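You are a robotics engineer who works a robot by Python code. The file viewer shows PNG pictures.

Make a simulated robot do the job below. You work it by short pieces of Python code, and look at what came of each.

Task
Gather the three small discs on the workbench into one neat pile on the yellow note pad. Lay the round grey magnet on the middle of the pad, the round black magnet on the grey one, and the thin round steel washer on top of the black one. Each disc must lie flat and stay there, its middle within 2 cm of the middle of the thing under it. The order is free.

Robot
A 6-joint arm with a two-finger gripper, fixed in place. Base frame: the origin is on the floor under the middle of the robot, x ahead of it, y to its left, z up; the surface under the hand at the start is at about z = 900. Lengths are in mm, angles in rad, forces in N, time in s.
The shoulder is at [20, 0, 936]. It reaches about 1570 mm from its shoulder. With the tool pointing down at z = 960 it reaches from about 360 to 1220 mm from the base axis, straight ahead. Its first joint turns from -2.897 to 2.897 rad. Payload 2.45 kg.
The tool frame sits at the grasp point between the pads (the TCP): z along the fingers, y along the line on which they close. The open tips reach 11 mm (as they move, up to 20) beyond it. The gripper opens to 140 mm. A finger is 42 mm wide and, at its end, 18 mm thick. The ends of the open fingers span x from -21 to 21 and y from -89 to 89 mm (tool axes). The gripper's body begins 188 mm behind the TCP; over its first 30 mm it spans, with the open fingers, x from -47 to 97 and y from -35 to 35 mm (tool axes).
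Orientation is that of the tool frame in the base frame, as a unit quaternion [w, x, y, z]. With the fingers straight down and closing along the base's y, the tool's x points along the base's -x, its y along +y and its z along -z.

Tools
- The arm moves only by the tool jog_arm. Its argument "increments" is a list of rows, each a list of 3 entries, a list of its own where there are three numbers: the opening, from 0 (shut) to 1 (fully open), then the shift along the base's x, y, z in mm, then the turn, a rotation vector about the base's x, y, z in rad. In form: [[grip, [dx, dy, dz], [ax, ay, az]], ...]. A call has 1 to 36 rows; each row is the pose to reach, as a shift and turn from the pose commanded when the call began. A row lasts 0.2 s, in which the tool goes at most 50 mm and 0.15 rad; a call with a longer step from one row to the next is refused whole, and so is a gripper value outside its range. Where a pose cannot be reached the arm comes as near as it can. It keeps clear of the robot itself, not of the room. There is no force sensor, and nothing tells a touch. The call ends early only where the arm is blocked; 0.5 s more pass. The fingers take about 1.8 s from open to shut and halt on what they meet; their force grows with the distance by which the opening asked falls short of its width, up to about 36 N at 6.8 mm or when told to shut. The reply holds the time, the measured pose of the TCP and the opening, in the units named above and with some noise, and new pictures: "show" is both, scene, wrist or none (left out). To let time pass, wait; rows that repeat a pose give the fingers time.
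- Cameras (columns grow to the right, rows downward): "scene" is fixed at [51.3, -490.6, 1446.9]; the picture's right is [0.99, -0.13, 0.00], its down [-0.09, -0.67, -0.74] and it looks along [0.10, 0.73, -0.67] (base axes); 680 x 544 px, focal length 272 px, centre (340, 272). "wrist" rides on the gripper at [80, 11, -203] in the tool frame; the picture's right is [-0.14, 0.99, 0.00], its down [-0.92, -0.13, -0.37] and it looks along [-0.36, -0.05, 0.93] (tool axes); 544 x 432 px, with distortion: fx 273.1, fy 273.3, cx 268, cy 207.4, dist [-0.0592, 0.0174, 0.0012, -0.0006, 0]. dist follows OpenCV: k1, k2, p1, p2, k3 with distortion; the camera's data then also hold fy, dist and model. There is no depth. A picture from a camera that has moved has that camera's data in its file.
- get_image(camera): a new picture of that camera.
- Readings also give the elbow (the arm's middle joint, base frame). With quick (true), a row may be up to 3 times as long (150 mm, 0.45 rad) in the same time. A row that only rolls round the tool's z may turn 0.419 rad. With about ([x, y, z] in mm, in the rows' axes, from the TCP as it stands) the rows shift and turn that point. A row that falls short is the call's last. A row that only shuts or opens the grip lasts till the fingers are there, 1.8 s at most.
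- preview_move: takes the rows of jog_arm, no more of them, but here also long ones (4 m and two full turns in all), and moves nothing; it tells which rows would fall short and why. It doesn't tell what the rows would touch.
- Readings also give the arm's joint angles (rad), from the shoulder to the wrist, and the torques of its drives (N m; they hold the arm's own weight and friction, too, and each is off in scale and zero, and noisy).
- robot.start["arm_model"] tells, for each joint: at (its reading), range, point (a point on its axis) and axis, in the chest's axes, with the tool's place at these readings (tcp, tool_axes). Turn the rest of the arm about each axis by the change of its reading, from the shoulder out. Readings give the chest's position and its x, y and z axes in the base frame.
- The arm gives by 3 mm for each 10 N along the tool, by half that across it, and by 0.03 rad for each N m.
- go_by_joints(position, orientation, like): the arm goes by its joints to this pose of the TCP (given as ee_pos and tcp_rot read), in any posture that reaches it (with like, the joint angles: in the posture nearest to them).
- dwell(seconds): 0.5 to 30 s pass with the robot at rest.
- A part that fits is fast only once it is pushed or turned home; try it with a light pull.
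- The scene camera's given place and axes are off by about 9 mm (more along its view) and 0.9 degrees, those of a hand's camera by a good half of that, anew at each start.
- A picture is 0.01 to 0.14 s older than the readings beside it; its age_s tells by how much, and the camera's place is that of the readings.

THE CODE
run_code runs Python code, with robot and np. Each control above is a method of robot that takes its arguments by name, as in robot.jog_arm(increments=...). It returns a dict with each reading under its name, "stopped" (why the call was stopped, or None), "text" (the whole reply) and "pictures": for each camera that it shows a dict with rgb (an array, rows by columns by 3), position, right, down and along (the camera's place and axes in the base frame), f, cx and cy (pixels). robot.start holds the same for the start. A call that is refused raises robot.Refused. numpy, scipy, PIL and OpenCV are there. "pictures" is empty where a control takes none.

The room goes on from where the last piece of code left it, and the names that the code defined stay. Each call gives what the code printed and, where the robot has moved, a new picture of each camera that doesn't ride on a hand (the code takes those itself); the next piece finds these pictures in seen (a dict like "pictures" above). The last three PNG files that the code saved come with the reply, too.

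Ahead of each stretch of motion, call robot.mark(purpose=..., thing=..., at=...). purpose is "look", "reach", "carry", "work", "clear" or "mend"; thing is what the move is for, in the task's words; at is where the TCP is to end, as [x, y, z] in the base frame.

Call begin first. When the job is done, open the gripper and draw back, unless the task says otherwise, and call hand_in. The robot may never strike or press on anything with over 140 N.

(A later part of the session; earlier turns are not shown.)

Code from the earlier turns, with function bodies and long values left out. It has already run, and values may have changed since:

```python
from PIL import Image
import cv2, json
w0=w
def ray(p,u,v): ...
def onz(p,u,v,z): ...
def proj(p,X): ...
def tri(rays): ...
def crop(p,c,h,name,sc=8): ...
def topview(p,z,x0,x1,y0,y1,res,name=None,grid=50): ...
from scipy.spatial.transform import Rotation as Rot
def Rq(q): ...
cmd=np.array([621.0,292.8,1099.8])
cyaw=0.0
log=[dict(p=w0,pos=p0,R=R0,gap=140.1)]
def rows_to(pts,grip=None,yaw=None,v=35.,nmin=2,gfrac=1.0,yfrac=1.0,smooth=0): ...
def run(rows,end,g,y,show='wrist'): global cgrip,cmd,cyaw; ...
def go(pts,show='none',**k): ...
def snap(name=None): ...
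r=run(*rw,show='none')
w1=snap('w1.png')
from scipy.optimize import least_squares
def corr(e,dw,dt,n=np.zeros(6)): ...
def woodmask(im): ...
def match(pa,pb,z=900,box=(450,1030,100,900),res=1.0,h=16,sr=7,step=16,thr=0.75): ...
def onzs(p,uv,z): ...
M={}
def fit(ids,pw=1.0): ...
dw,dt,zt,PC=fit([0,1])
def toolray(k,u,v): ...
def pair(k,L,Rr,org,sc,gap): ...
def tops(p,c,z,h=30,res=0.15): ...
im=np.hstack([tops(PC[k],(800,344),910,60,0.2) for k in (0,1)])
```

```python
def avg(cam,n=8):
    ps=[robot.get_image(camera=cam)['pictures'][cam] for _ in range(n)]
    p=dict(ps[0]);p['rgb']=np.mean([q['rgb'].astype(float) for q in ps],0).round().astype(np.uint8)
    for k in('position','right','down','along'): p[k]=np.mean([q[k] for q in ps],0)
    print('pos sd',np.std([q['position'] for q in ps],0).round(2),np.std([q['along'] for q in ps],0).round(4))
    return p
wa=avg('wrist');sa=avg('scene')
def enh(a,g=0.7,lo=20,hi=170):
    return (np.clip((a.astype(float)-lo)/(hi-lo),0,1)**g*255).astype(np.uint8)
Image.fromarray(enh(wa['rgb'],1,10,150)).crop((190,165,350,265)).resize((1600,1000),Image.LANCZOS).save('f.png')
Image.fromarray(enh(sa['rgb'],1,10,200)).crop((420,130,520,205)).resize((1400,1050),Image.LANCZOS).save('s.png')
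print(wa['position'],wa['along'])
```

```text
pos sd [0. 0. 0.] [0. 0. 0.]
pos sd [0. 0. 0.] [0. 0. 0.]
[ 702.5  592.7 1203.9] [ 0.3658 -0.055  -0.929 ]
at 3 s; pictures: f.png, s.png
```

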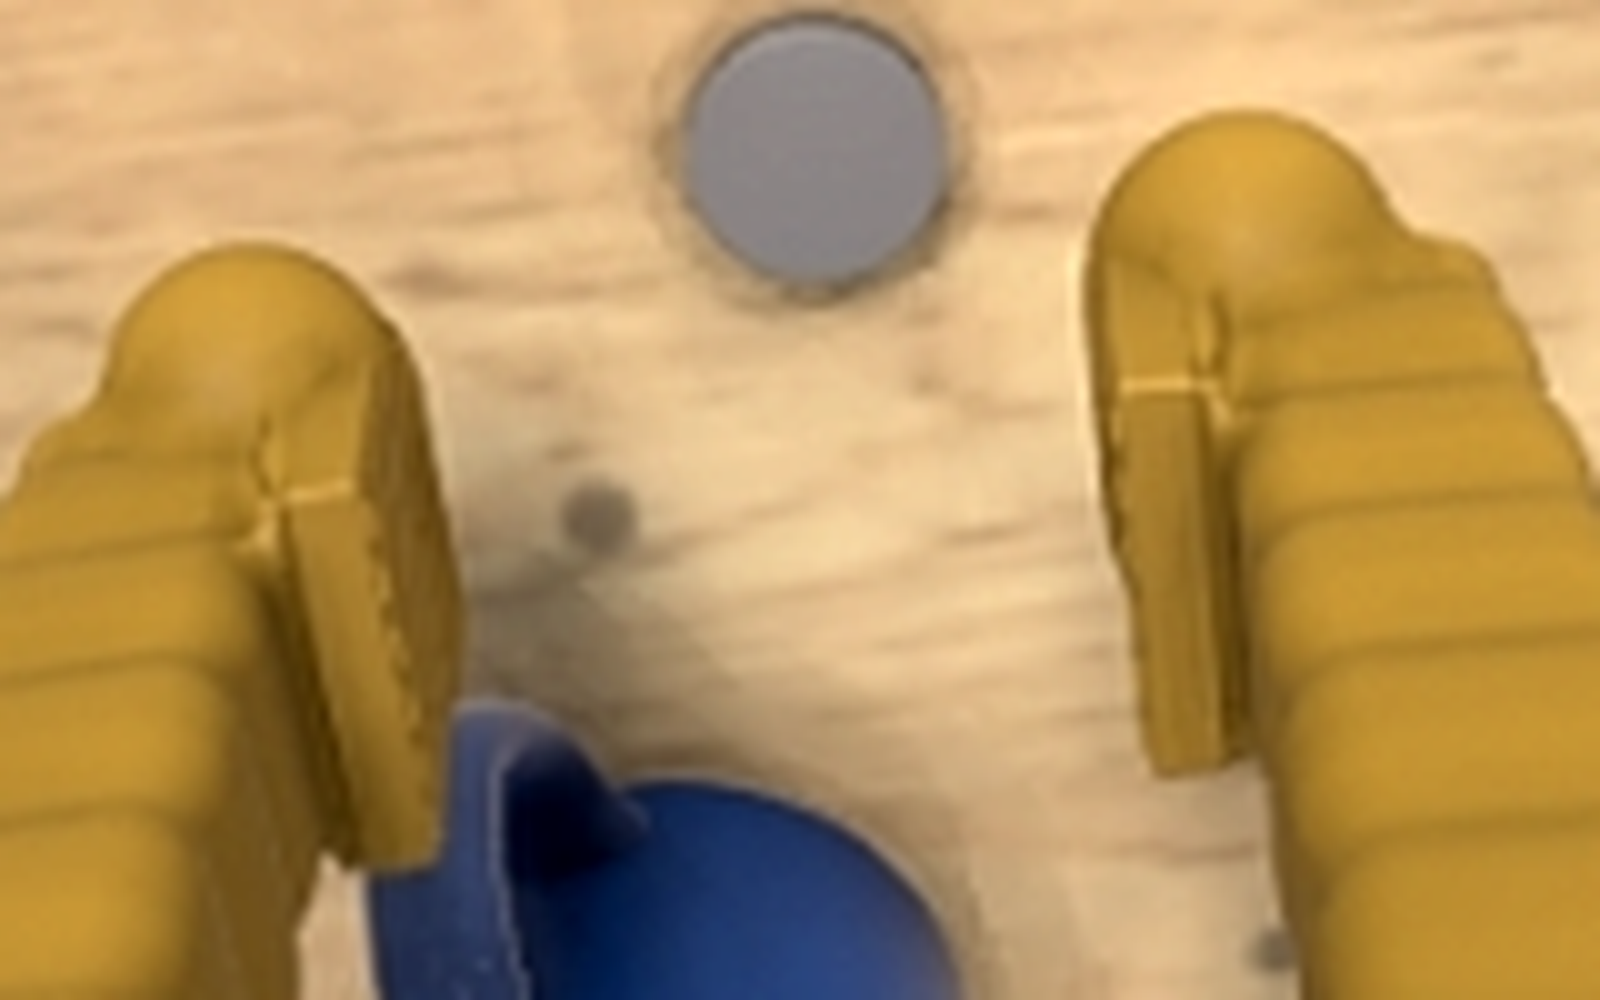

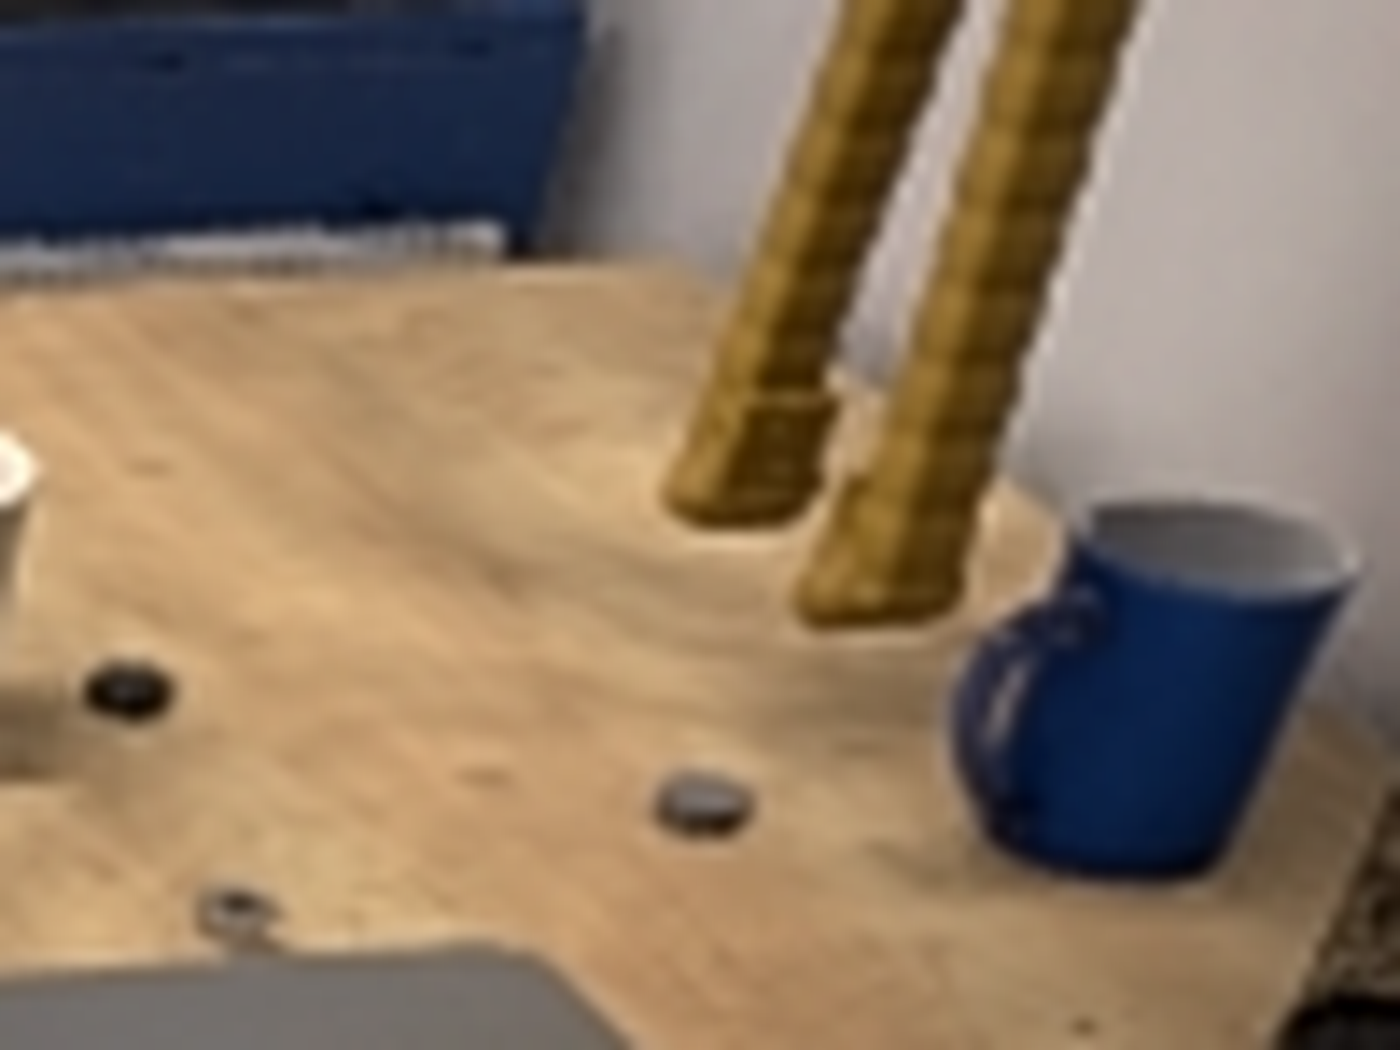

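```python
def snap2(r,name=None,box=(180,140,360,275)):
    p=avg('wrist',4)
    log.append(dict(p=p,pos=np.array(r['ee_pos']),R=Rq(r['tcp_rot']),gap=r['finger_gap'],tq=r['joint torques'],cmd=cmd.copy()))
    if name:
        Image.fromarray(p['rgb']).resize((1088,864),Image.BICUBIC).save(name+'.png')
        Image.fromarray(enh(p['rgb'],0.9,5,170)).crop(box).resize(((box[2]-box[0])*7,(box[3]-box[1])*7),Image.BICUBIC).save(name+'z.png')
    print('log',len(log)-1,'cam',p['position'])
    return p
r=go([[788,587,960],[788,587,920]],grip=0.36,smooth=25,v=18)
w2=snap2(r,'w')
```

```text
cmd [788. 587. 920.] stopped None
{'t': 5.0, 'ee_pos': [786.8, 588.2, 919.6], 'tcp_rot': [-0.003, 0.001, 1.0, -0.002], 'finger_gap': 54.4, 'joint torques': [-2.35, -71.8, 0.46, -22.66, -0.07, 0.22, -0.09]}
pos sd [0. 0. 0.] [0. 0. 0.]
log 2 cam [ 707.2  600.7 1123.6]
at 5 s; pictures: scene, w.png, wz.png
```

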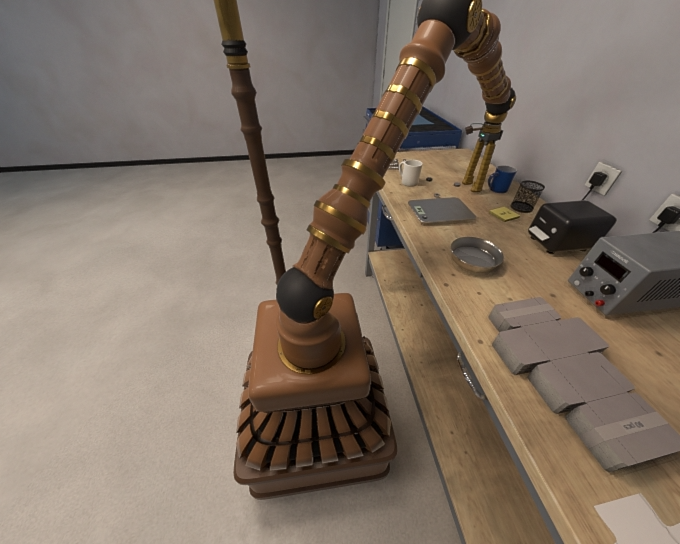

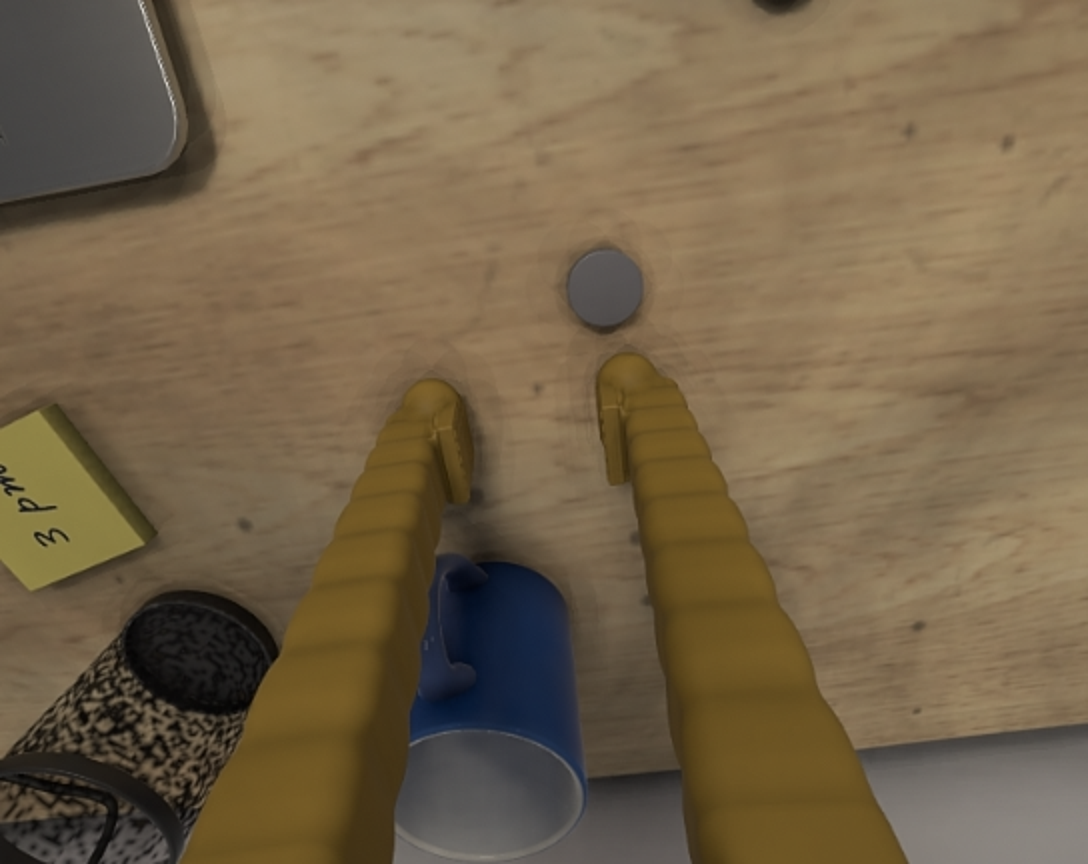

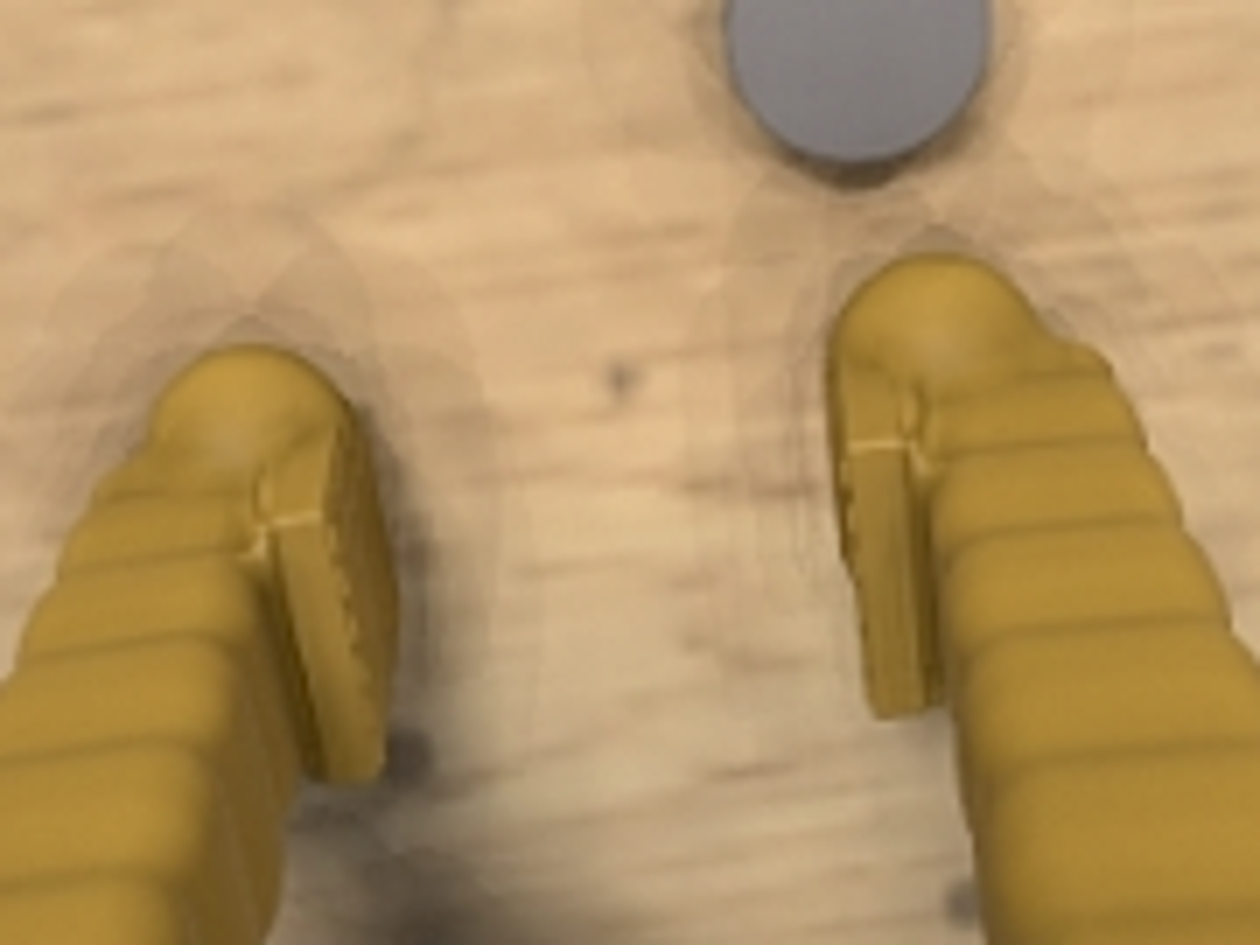

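```python
M[(1,2)]=match(w1,w2);M[(0,2)]=match(w0,w2);print(len(M[(1,2)]),len(M[(0,2)]))
dw,dt,zt,PC=fit([0,1,2])
topview(PC[2],908,620,950,280,780,0.4,'t.png')
sb=avg('scene')
a=Image.fromarray(enh(sa['rgb'],1,10,200)).crop((380,140,560,240)).resize((1260,700),Image.LANCZOS)
b=Image.fromarray(enh(sb['rgb'],1,10,200)).crop((380,140,560,240)).resize((1260,700),Image.LANCZOS)
im=Image.new('RGB',(1260,1400));im.paste(a,(0,0));im.paste(b,(0,700));im.save('s.png')
print(onz(PC[2],605/2-.5,287/2-.5,908))
print(r['text'])
```

```text
240 80
dw [-0.0048  0.0006  0.0017] [0.0015 0.0012 0.0018] dt [ 0.01 -0.    0.06] [3.   3.   2.87] z 899.21 2.89 cost 29.769484801607454 953
0 [ 0.02 -0.    0.02] [ 0.0001 -0.0006 -0.0002]
1 [ 0.1   0.57 -0.03] [ 0.0009  0.0003 -0.0005]
2 [-0.12 -0.56  0.01] [-0.001   0.      0.0007]
pos sd [0. 0. 0.] [0. 0. 0.]
[742.8138714  620.94454193 908.        ]
t: 5.0
ee_pos: [786.8, 588.2, 919.6]
tcp_rot: [-0.003, 0.001, 1.0, -0.002]
finger_gap: 54.4
joint angles: [-0.654, 0.651, 0.0, 1.422, -0.003, 1.07, 0.658]
joint torques: [-2.35, -71.8, 0.46, -22.66, -0.07, 0.22, -0.09]
elbow: [387.5, 282.6, 1464.6]
joints allow a turn about the tool's z of: [2.269, -3.665]
chest position: [0.3, 0.1, 935.5]
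chest axes: [[1.0, 0.0, -0.0001], [0.0, 1.0, -0.0001], [0.0001, 0.0001, 1.0]]
at 5 s; pictures: t.png, s.png
```

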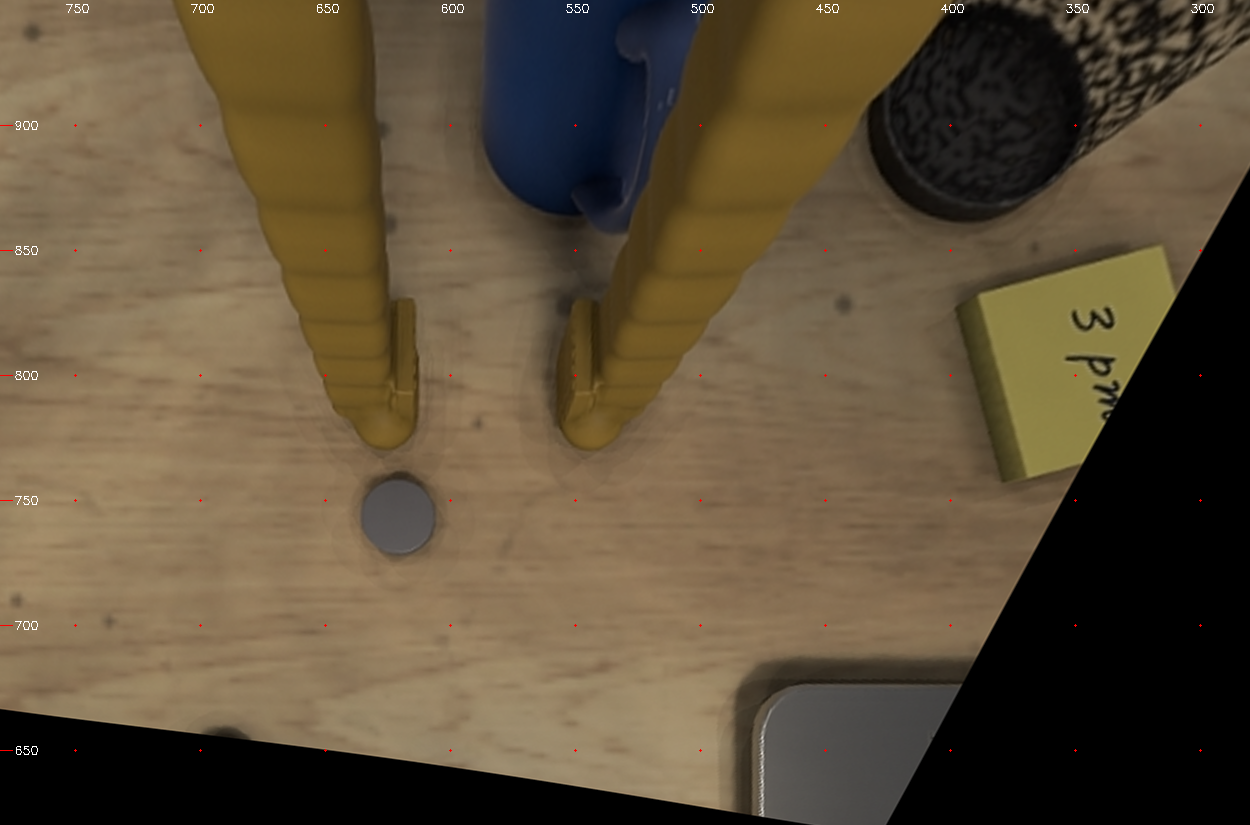

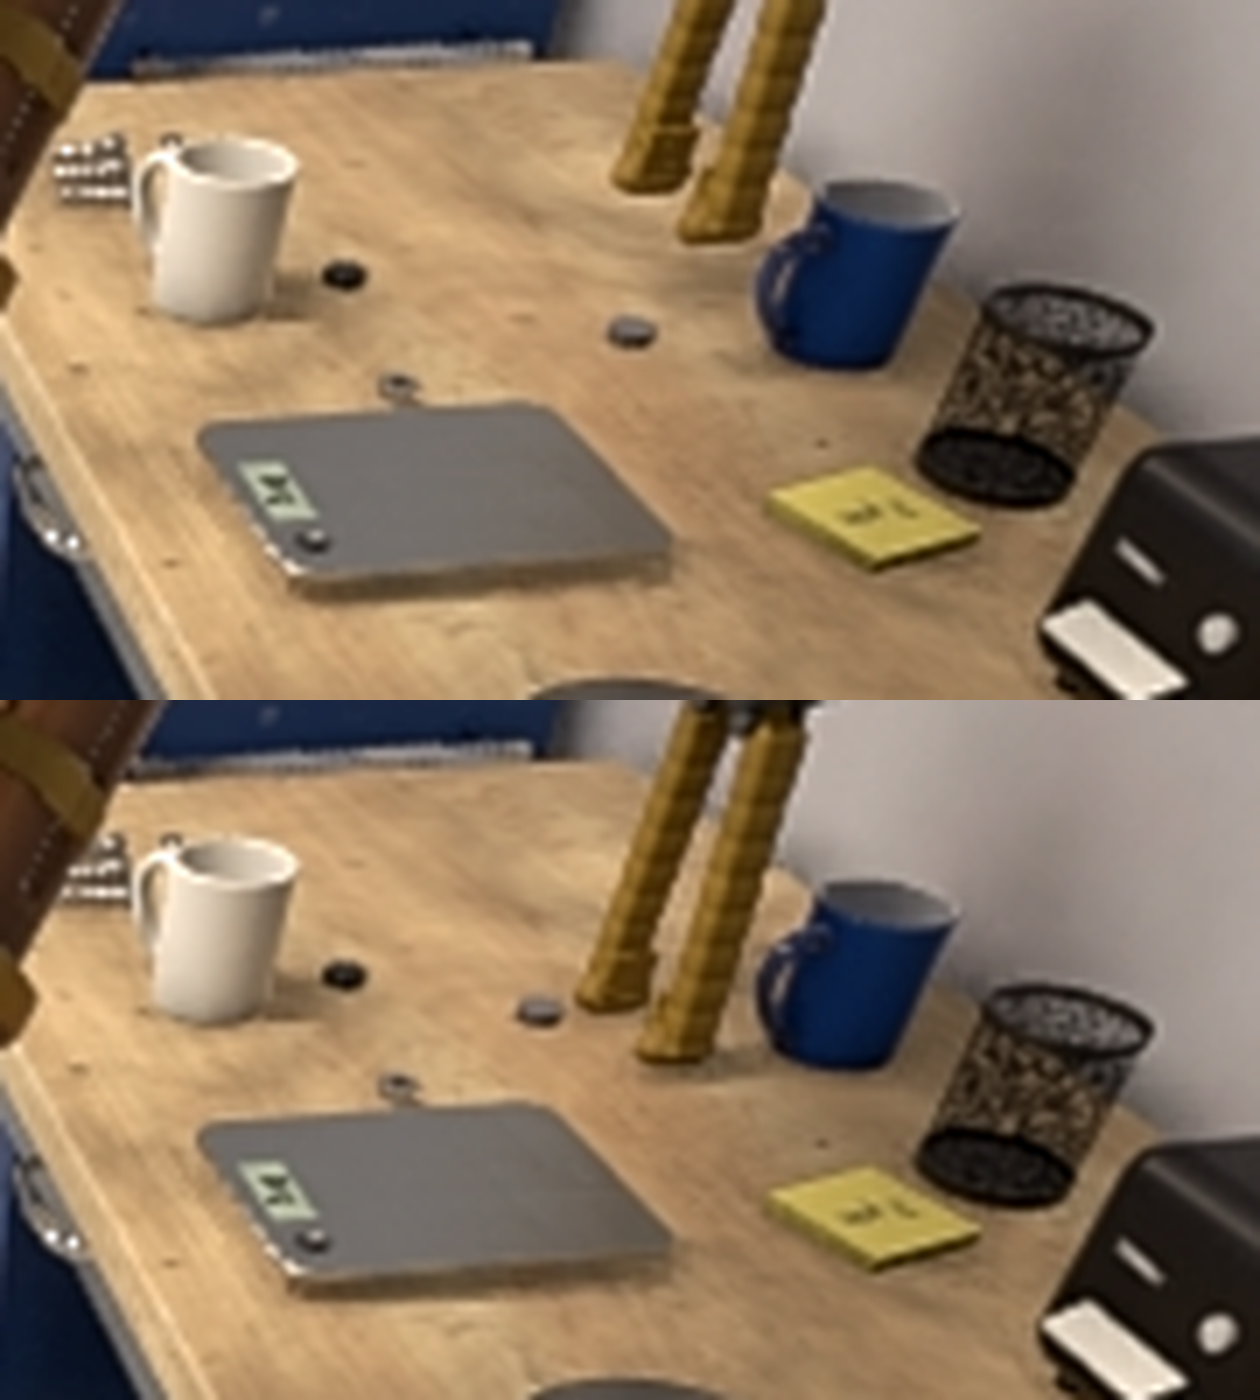

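```python
robot.mark(purpose='mend',thing='round grey magnet',at=[743,624,919.5])
r=go([[788,587,950],[743.5,623.5,950],[743.5,623.5,919.5]],smooth=16,v=17)
w3=snap2(r,'w')
topview(corr(log[-1],dw,dt),908,700,800,570,680,0.12,'t.png',grid=10);
```

```text
cmd [743.5 623.5 919.5] stopped None
{'t': 7.1, 'ee_pos': [742.0, 624.4, 920.5], 'tcp_rot': [-0.002, 0.001, 1.0, -0.002], 'finger_gap': 50.4, 'joint torques': [-0.71, -68.82, 0.99, -20.91, 0.2, 0.21, -0.03]}
pos sd [0. 0. 0.] [0. 0. 0.]
log 3 cam [ 661.8  636.5 1123.4]
at 7 s; pictures: scene, w.png, wz.png, t.png
```

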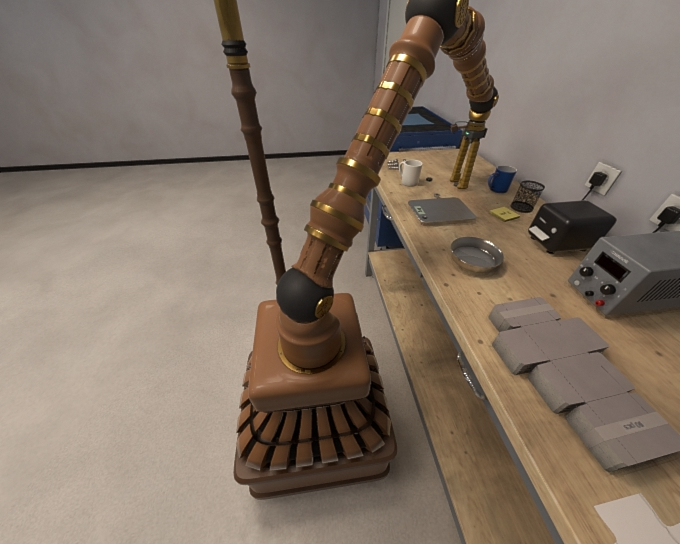

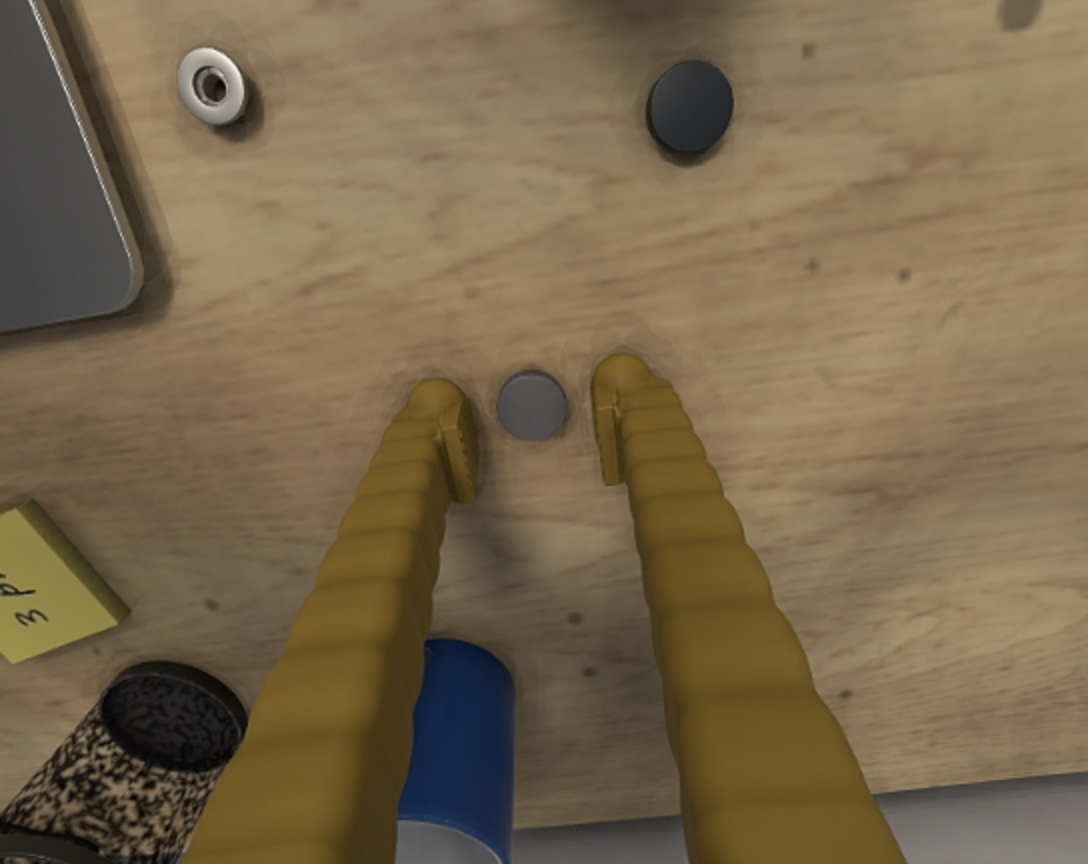

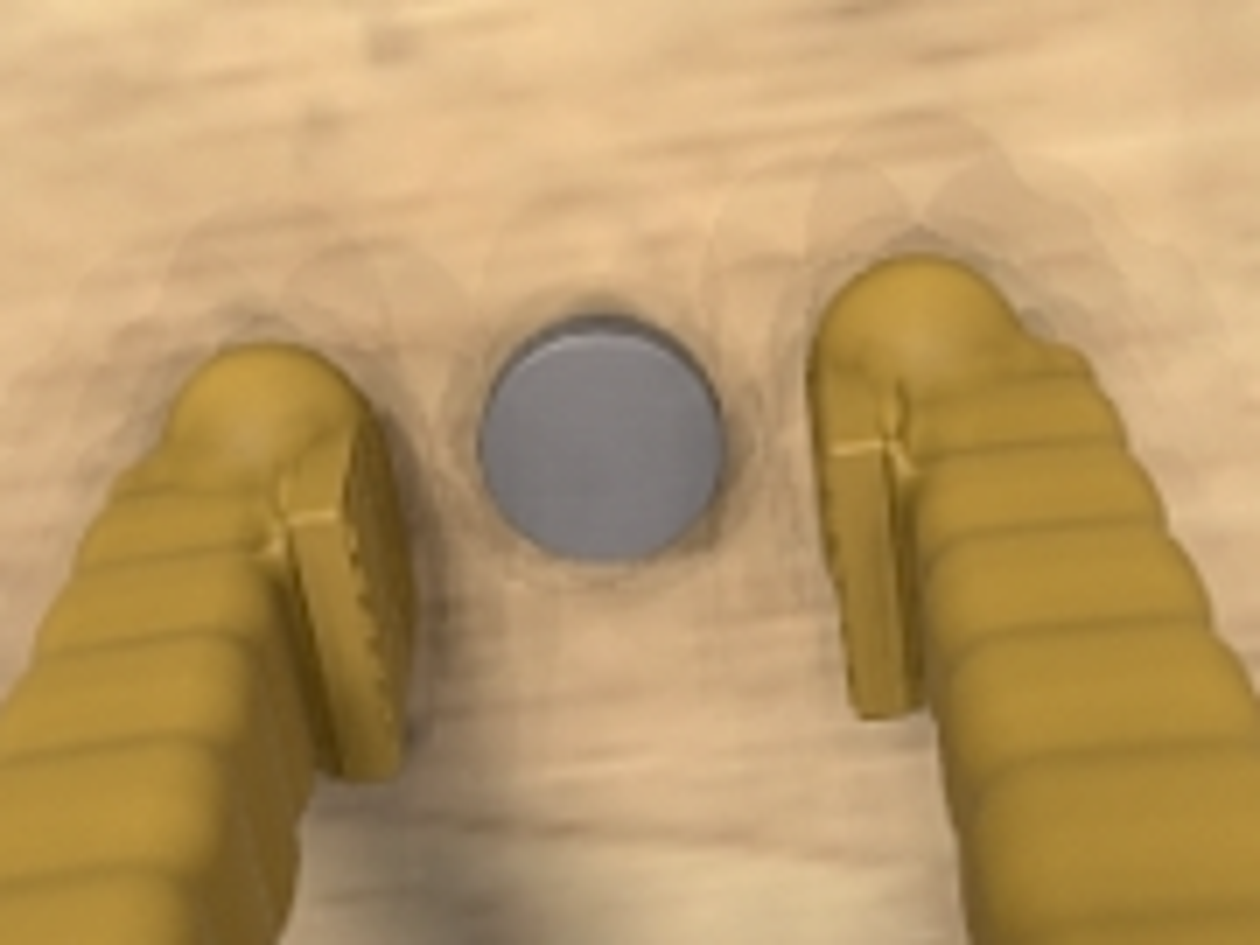

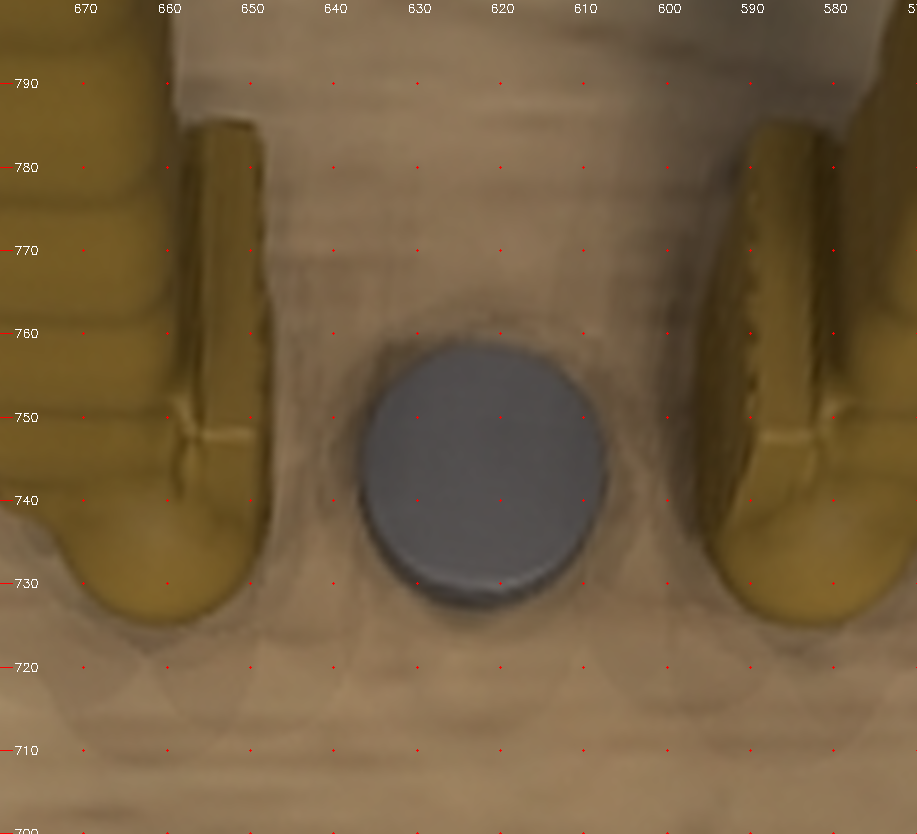

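```python
def grip(g,n=1):
    return run([[g,[0,0,0],[0,0,0]]]*n,cmd,g,cyaw,show='none')
robot.mark(purpose='reach',thing='round grey magnet',at=[743.5,623.5,919.5])
r=grip(0.15)
w4=snap2(r,'w')
topview(corr(log[-1],dw,dt),908,700,800,570,680,0.12,'t.png',grid=10);
```

```text
cmd [743.5 623.5 919.5] stopped None
{'t': 8.8, 'ee_pos': [742.3, 624.3, 924.4], 'tcp_rot': [-0.001, 0.001, 1.0, 0.001], 'finger_gap': 22.0, 'joint torques': [0.27, -55.6, 0.37, -16.51, 0.02, -0.52, 0.2]}
pos sd [0. 0. 0.] [0. 0. 0.]
log 4 cam [ 662.5  636.1 1130.5]
at 9 s; pictures: scene, w.png, wz.png, t.png
```

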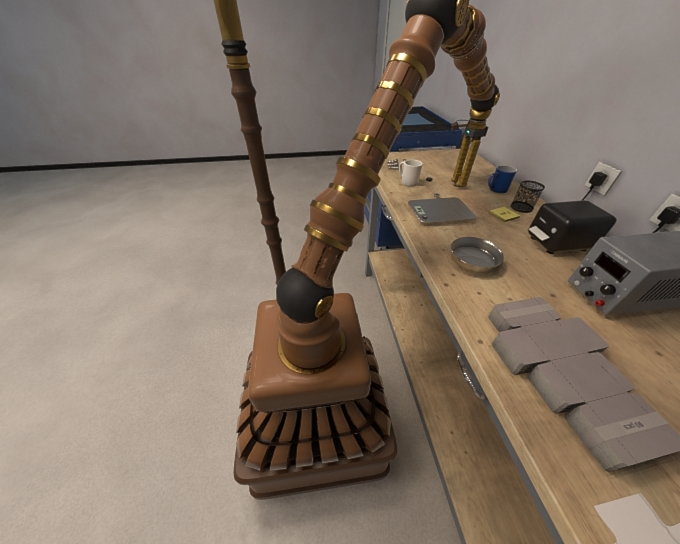

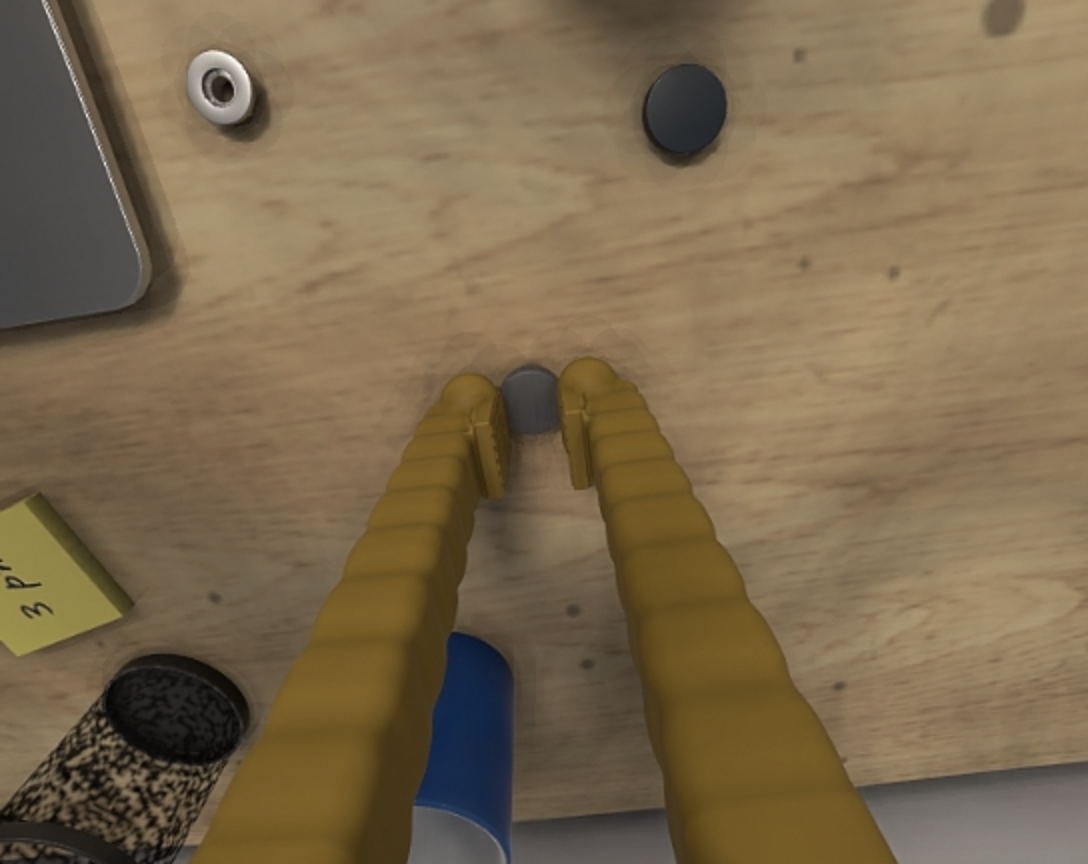

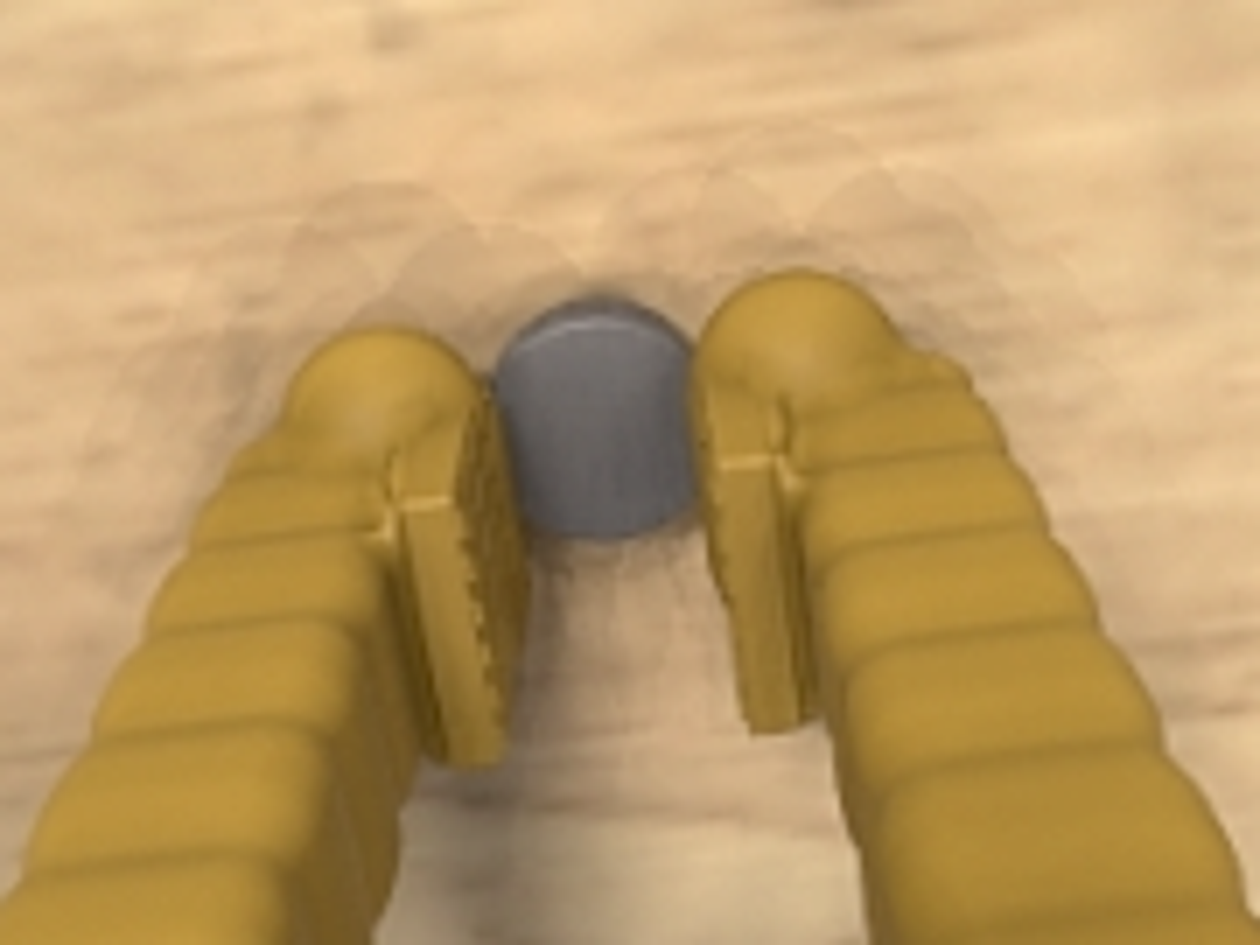

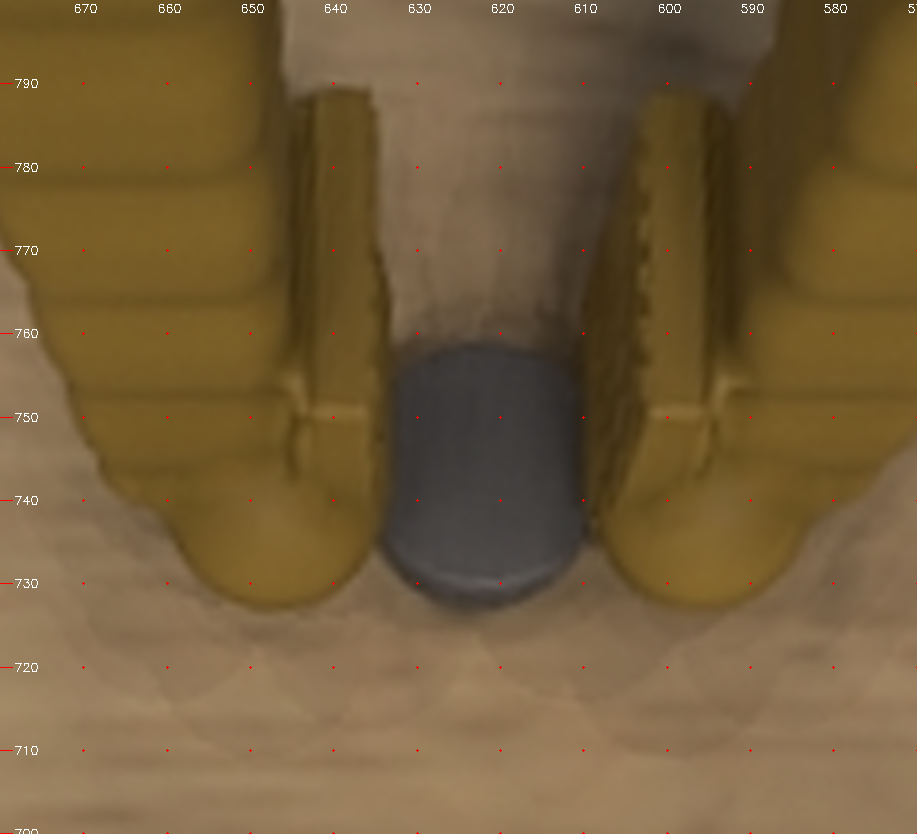

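```python
for pr in ((2,3),(3,4),(1,3),(0,3),(1,4),(2,4)):
    M[pr]=match(corr(log[pr[0]],np.zeros(3),np.zeros(3)),corr(log[pr[1]],np.zeros(3),np.zeros(3)),step=22);print(pr,len(M[pr]))
dw,dt,zt,PC=fit([0,1,2,3,4])
for k in range(5):
    p=PC[k];C=np.stack([p['right'],p['down'],p['along']],1)
    print(k,p['position'].round(2),log[k]['pos'],(p['position']-log[k]['R']@np.array([80,11,-203])).round(2))
for zz,nm in((908,'c.png'),):
    im=np.vstack([np.hstack([tops(PC[k],c,zz,24,0.12) for k in (0,1,3,4)]) for c in ((638,693),(606,527))])
    Image.fromarray(im).save(nm)
Image.fromarray(enh(w3['rgb'],0.9,5,200)).crop((75,10,145,80)).resize((980,980),Image.BICUBIC).save('d.png')
```

```text
(2, 3) 93
(3, 4) 155
(1, 3) 133
(0, 3) 34
(1, 4) 147
(2, 4) 102
dw [-0.0048  0.0006  0.0024] [0.0012 0.001  0.0016] dt [ 0.03 -0.21 -0.07] [3.   3.   2.87] z 899.16 2.88 cost 69.55665607210416 2293
0 [-0.06  0.07  0.06] [ 0.0003 -0.0006  0.    ]
1 [0.24 0.85 0.13] [ 0.0011  0.0002 -0.0003]
2 [ 0.07 -0.25  0.09] [-0.0008  0.0001  0.0008]
3 [-0.27 -0.24  0.3 ] [-0.0016  0.0003  0.0003]
4 [ 0.02 -0.42 -0.58] [ 0.0011 -0.0001 -0.0009]
0 [ 539.9   303.66 1303.83] [ 621.   292.8 1099.8] [ 619.9   292.66 1100.83]
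1 [ 702.7   593.34 1204.1 ] [ 782.5  581.8 1001.1] [ 782.68  581.77 1001.12]
2 [ 707.24  600.24 1123.77] [786.8 588.2 919.6] [786.   588.27 920.34]
3 [ 661.49  636.04 1123.78] [742.  624.4 920.5] [740.66 624.07 920.51]
4 [ 662.49  635.46 1129.99] [742.3 624.3 924.4] [742.06 624.71 926.81]
at 9 s; pictures: c.png, d.png
```

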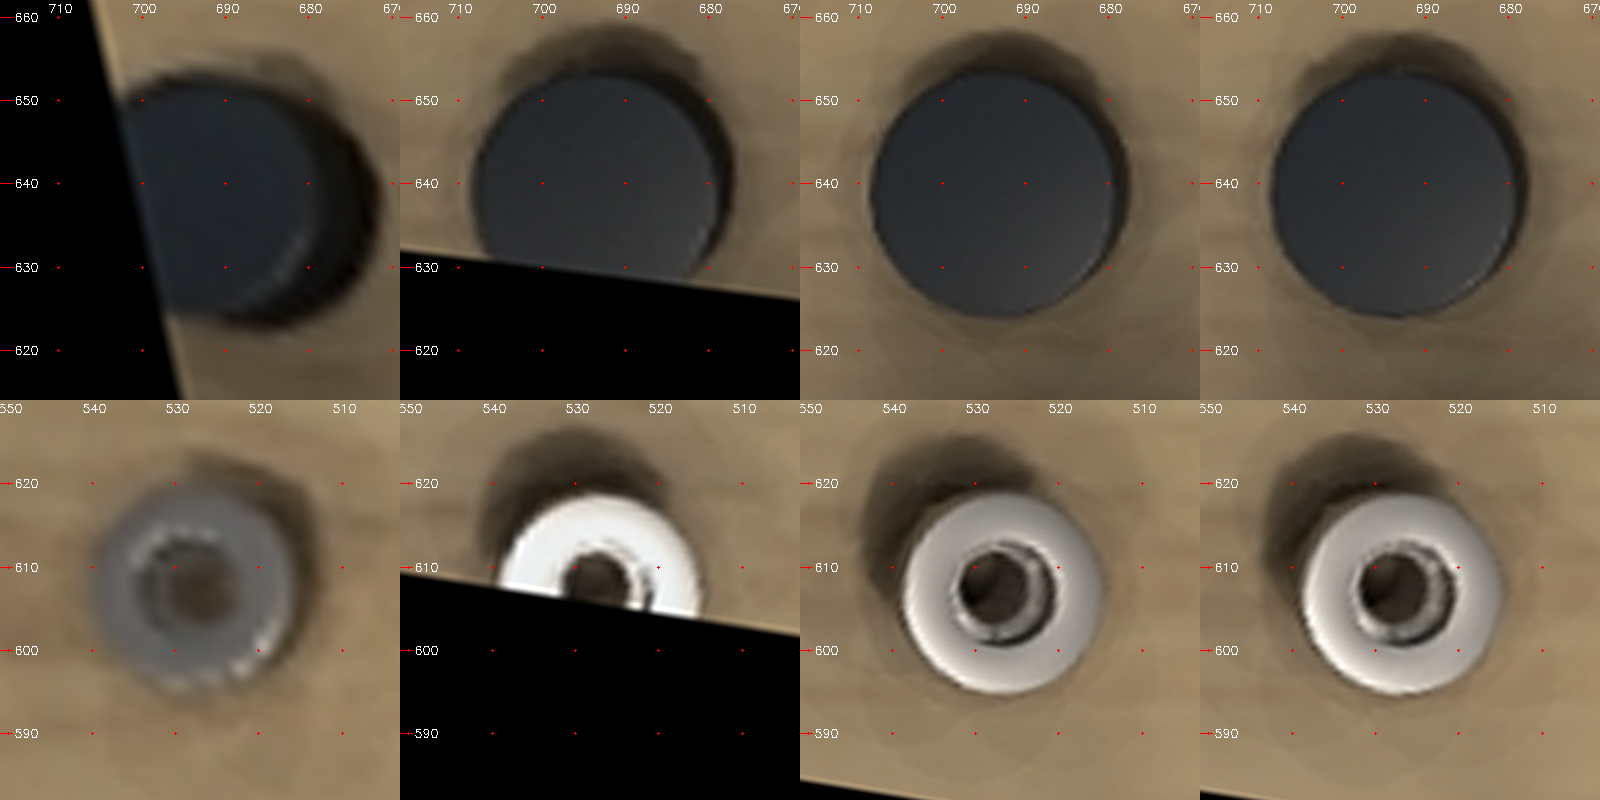

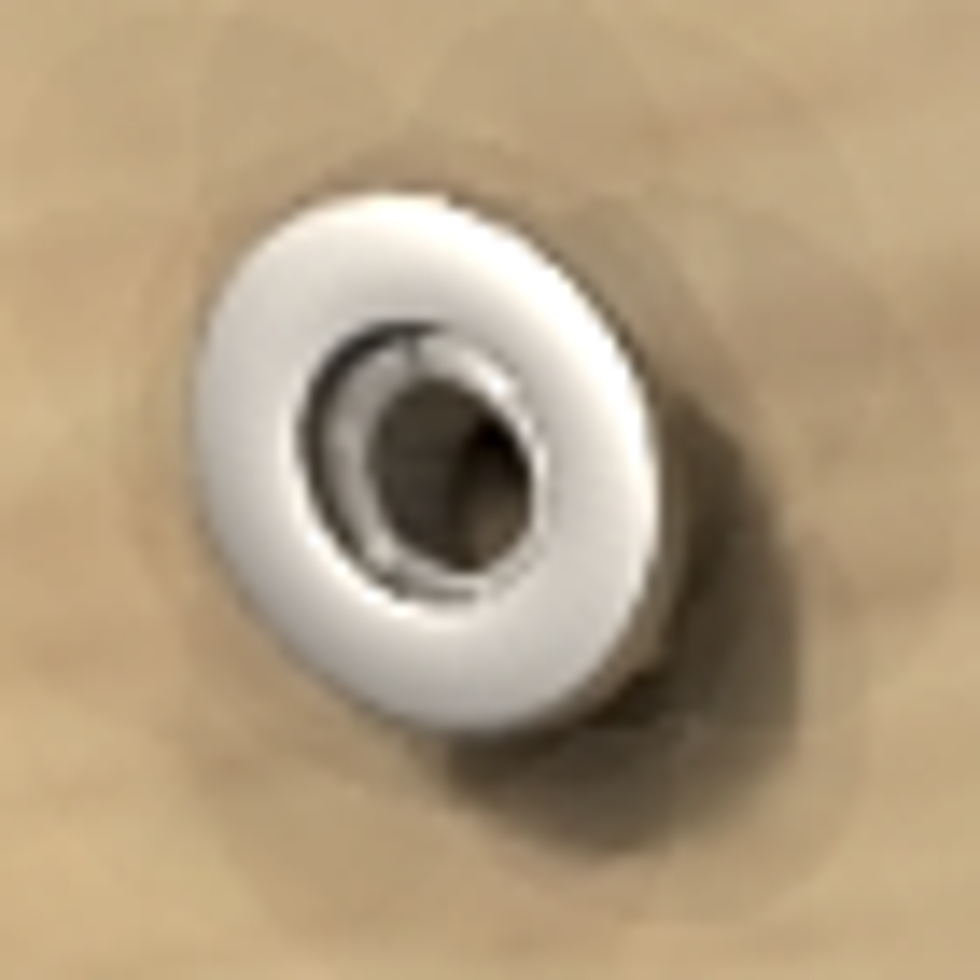

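```python
from scipy.ndimage import map_coordinates
def bead(k,c0,r0,angs):
    im=log[k]['p']['rgb'].astype(float)
    f=(im[...,0]+im[...,1])/2
    ch=im[...,2]
    pts=[]
    for a in np.radians(angs):
        rr=np.arange(r0-5,r0+5,0.1);u=c0[0]+rr*np.sin(a);v=c0[1]-rr*np.cos(a)
        val=map_coordinates(cv2.GaussianBlur(ch,(0,0),0.6),[v,u],order=3)
        g=np.gradient(val);i=g.argmax();pts.append((u[i],v[i]))
    D=np.array([toolray(k,*q)[1] for q in pts]);o=toolray(k,*pts[0])[0]
    n=np.linalg.lstsq(D,np.ones(len(D)),rcond=None)[0];ca=1/np.linalg.norm(n);n*=ca
    return o,n,np.sqrt(1-ca*ca),np.std(np.arccos(D@n))*273
for k,L,Rr in ((3,(217.3,203.5),(310.8,191)),(1,(214.3,204),(314.3,191)),(0,(163,214.5),(368.7,188)),(4,(234.5,201),(294,193))):
    o,n1,s1,e1=bead(k,L,15,np.arange(-60,50,5));_,n2,s2,e2=bead(k,Rr,15,np.arange(-65,45,5))
    # centres o+r*n/s ; separation = gap+2r
    sep=np.linalg.norm(n1/s1-n2/s2)
    sm=(s1/n1[2]+s2/n2[2])/2
    c1,c2=n1/n1[2],n2/n2[2]
    Dz=log[k]['gap']/((c2[1]-c1[1])-2*sm)
    print(k,'gap',log[k]['gap'],'res',round(e1,2),round(e2,2),'r',round(Dz*s1/n1[2],2),round(Dz*s2/n2[2],2),'c',(o+c1*Dz).round(1),(o+c2*Dz).round(1),'tip',round(o[2]+Dz*(1+sm),1))
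print(r['text'])
```

```text
3 gap 50.4 res 0.19 0.09 r 11.58 11.83 c [  9.4 -38.9  -0.7] [ 8.8 34.9 -0.7] tip 11.0
1 gap 55.7 res 0.09 0.06 r 11.8 11.89 c [  8.  -43.1   0.7] [ 7.7 36.3  0.7] tip 12.6
0 gap 140.1 res 0.1 0.08 r 12.95 12.51 c [  5.9 -85.8  -1.8] [ 6.2 79.8 -1.8] tip 10.9
4 gap 22.0 res 0.17 0.1 r 11.28 11.41 c [ 12.7 -23.5 -13.2] [ 12.4  21.2 -13.2] tip -1.8
t: 8.8
ee_pos: [742.3, 624.3, 924.4]
tcp_rot: [-0.001, 0.001, 1.0, 0.001]
finger_gap: 22.0
joint angles: [-0.712, 0.632, 0.0, 1.45, 0.003, 1.063, 0.71]
joint torques: [0.27, -55.6, 0.37, -16.51, 0.02, -0.52, 0.2]
elbow: [360.6, 295.5, 1473.0]
joints allow a turn about the tool's z of: [2.269, -3.665]
chest position: [0.2, 0.0, 935.5]
chest axes: [[1.0, 0.0, 0.0], [0.0, 1.0, 0.0], [0.0, 0.0, 1.0]]
at 9 s; pictures: none, as the robot has not moved
```

```python
r=robot.dwell(seconds=0.5);print(r['text'])
w5=snap2(r,'w')
```

```text
t: 9.3
ee_pos: [742.3, 624.3, 924.4]
tcp_rot: [-0.001, 0.001, 1.0, 0.001]
finger_gap: 22.0
joint angles: [-0.712, 0.632, 0.0, 1.45, 0.003, 1.063, 0.71]
joint torques: [0.19, -56.91, 1.64, -14.9, -0.04, -0.48, -0.15]
elbow: [360.6, 295.5, 1473.0]
chest position: [0.2, 0.0, 935.5]
chest axes: [[1.0, 0.0, 0.0], [0.0, 1.0, 0.0], [0.0, 0.0, 1.0]]
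pos sd [0. 0. 0.] [0. 0. 0.]
log 5 cam [ 662.6  636.1 1130.5]
at 9 s; pictures: scene, w.png, wz.png
```

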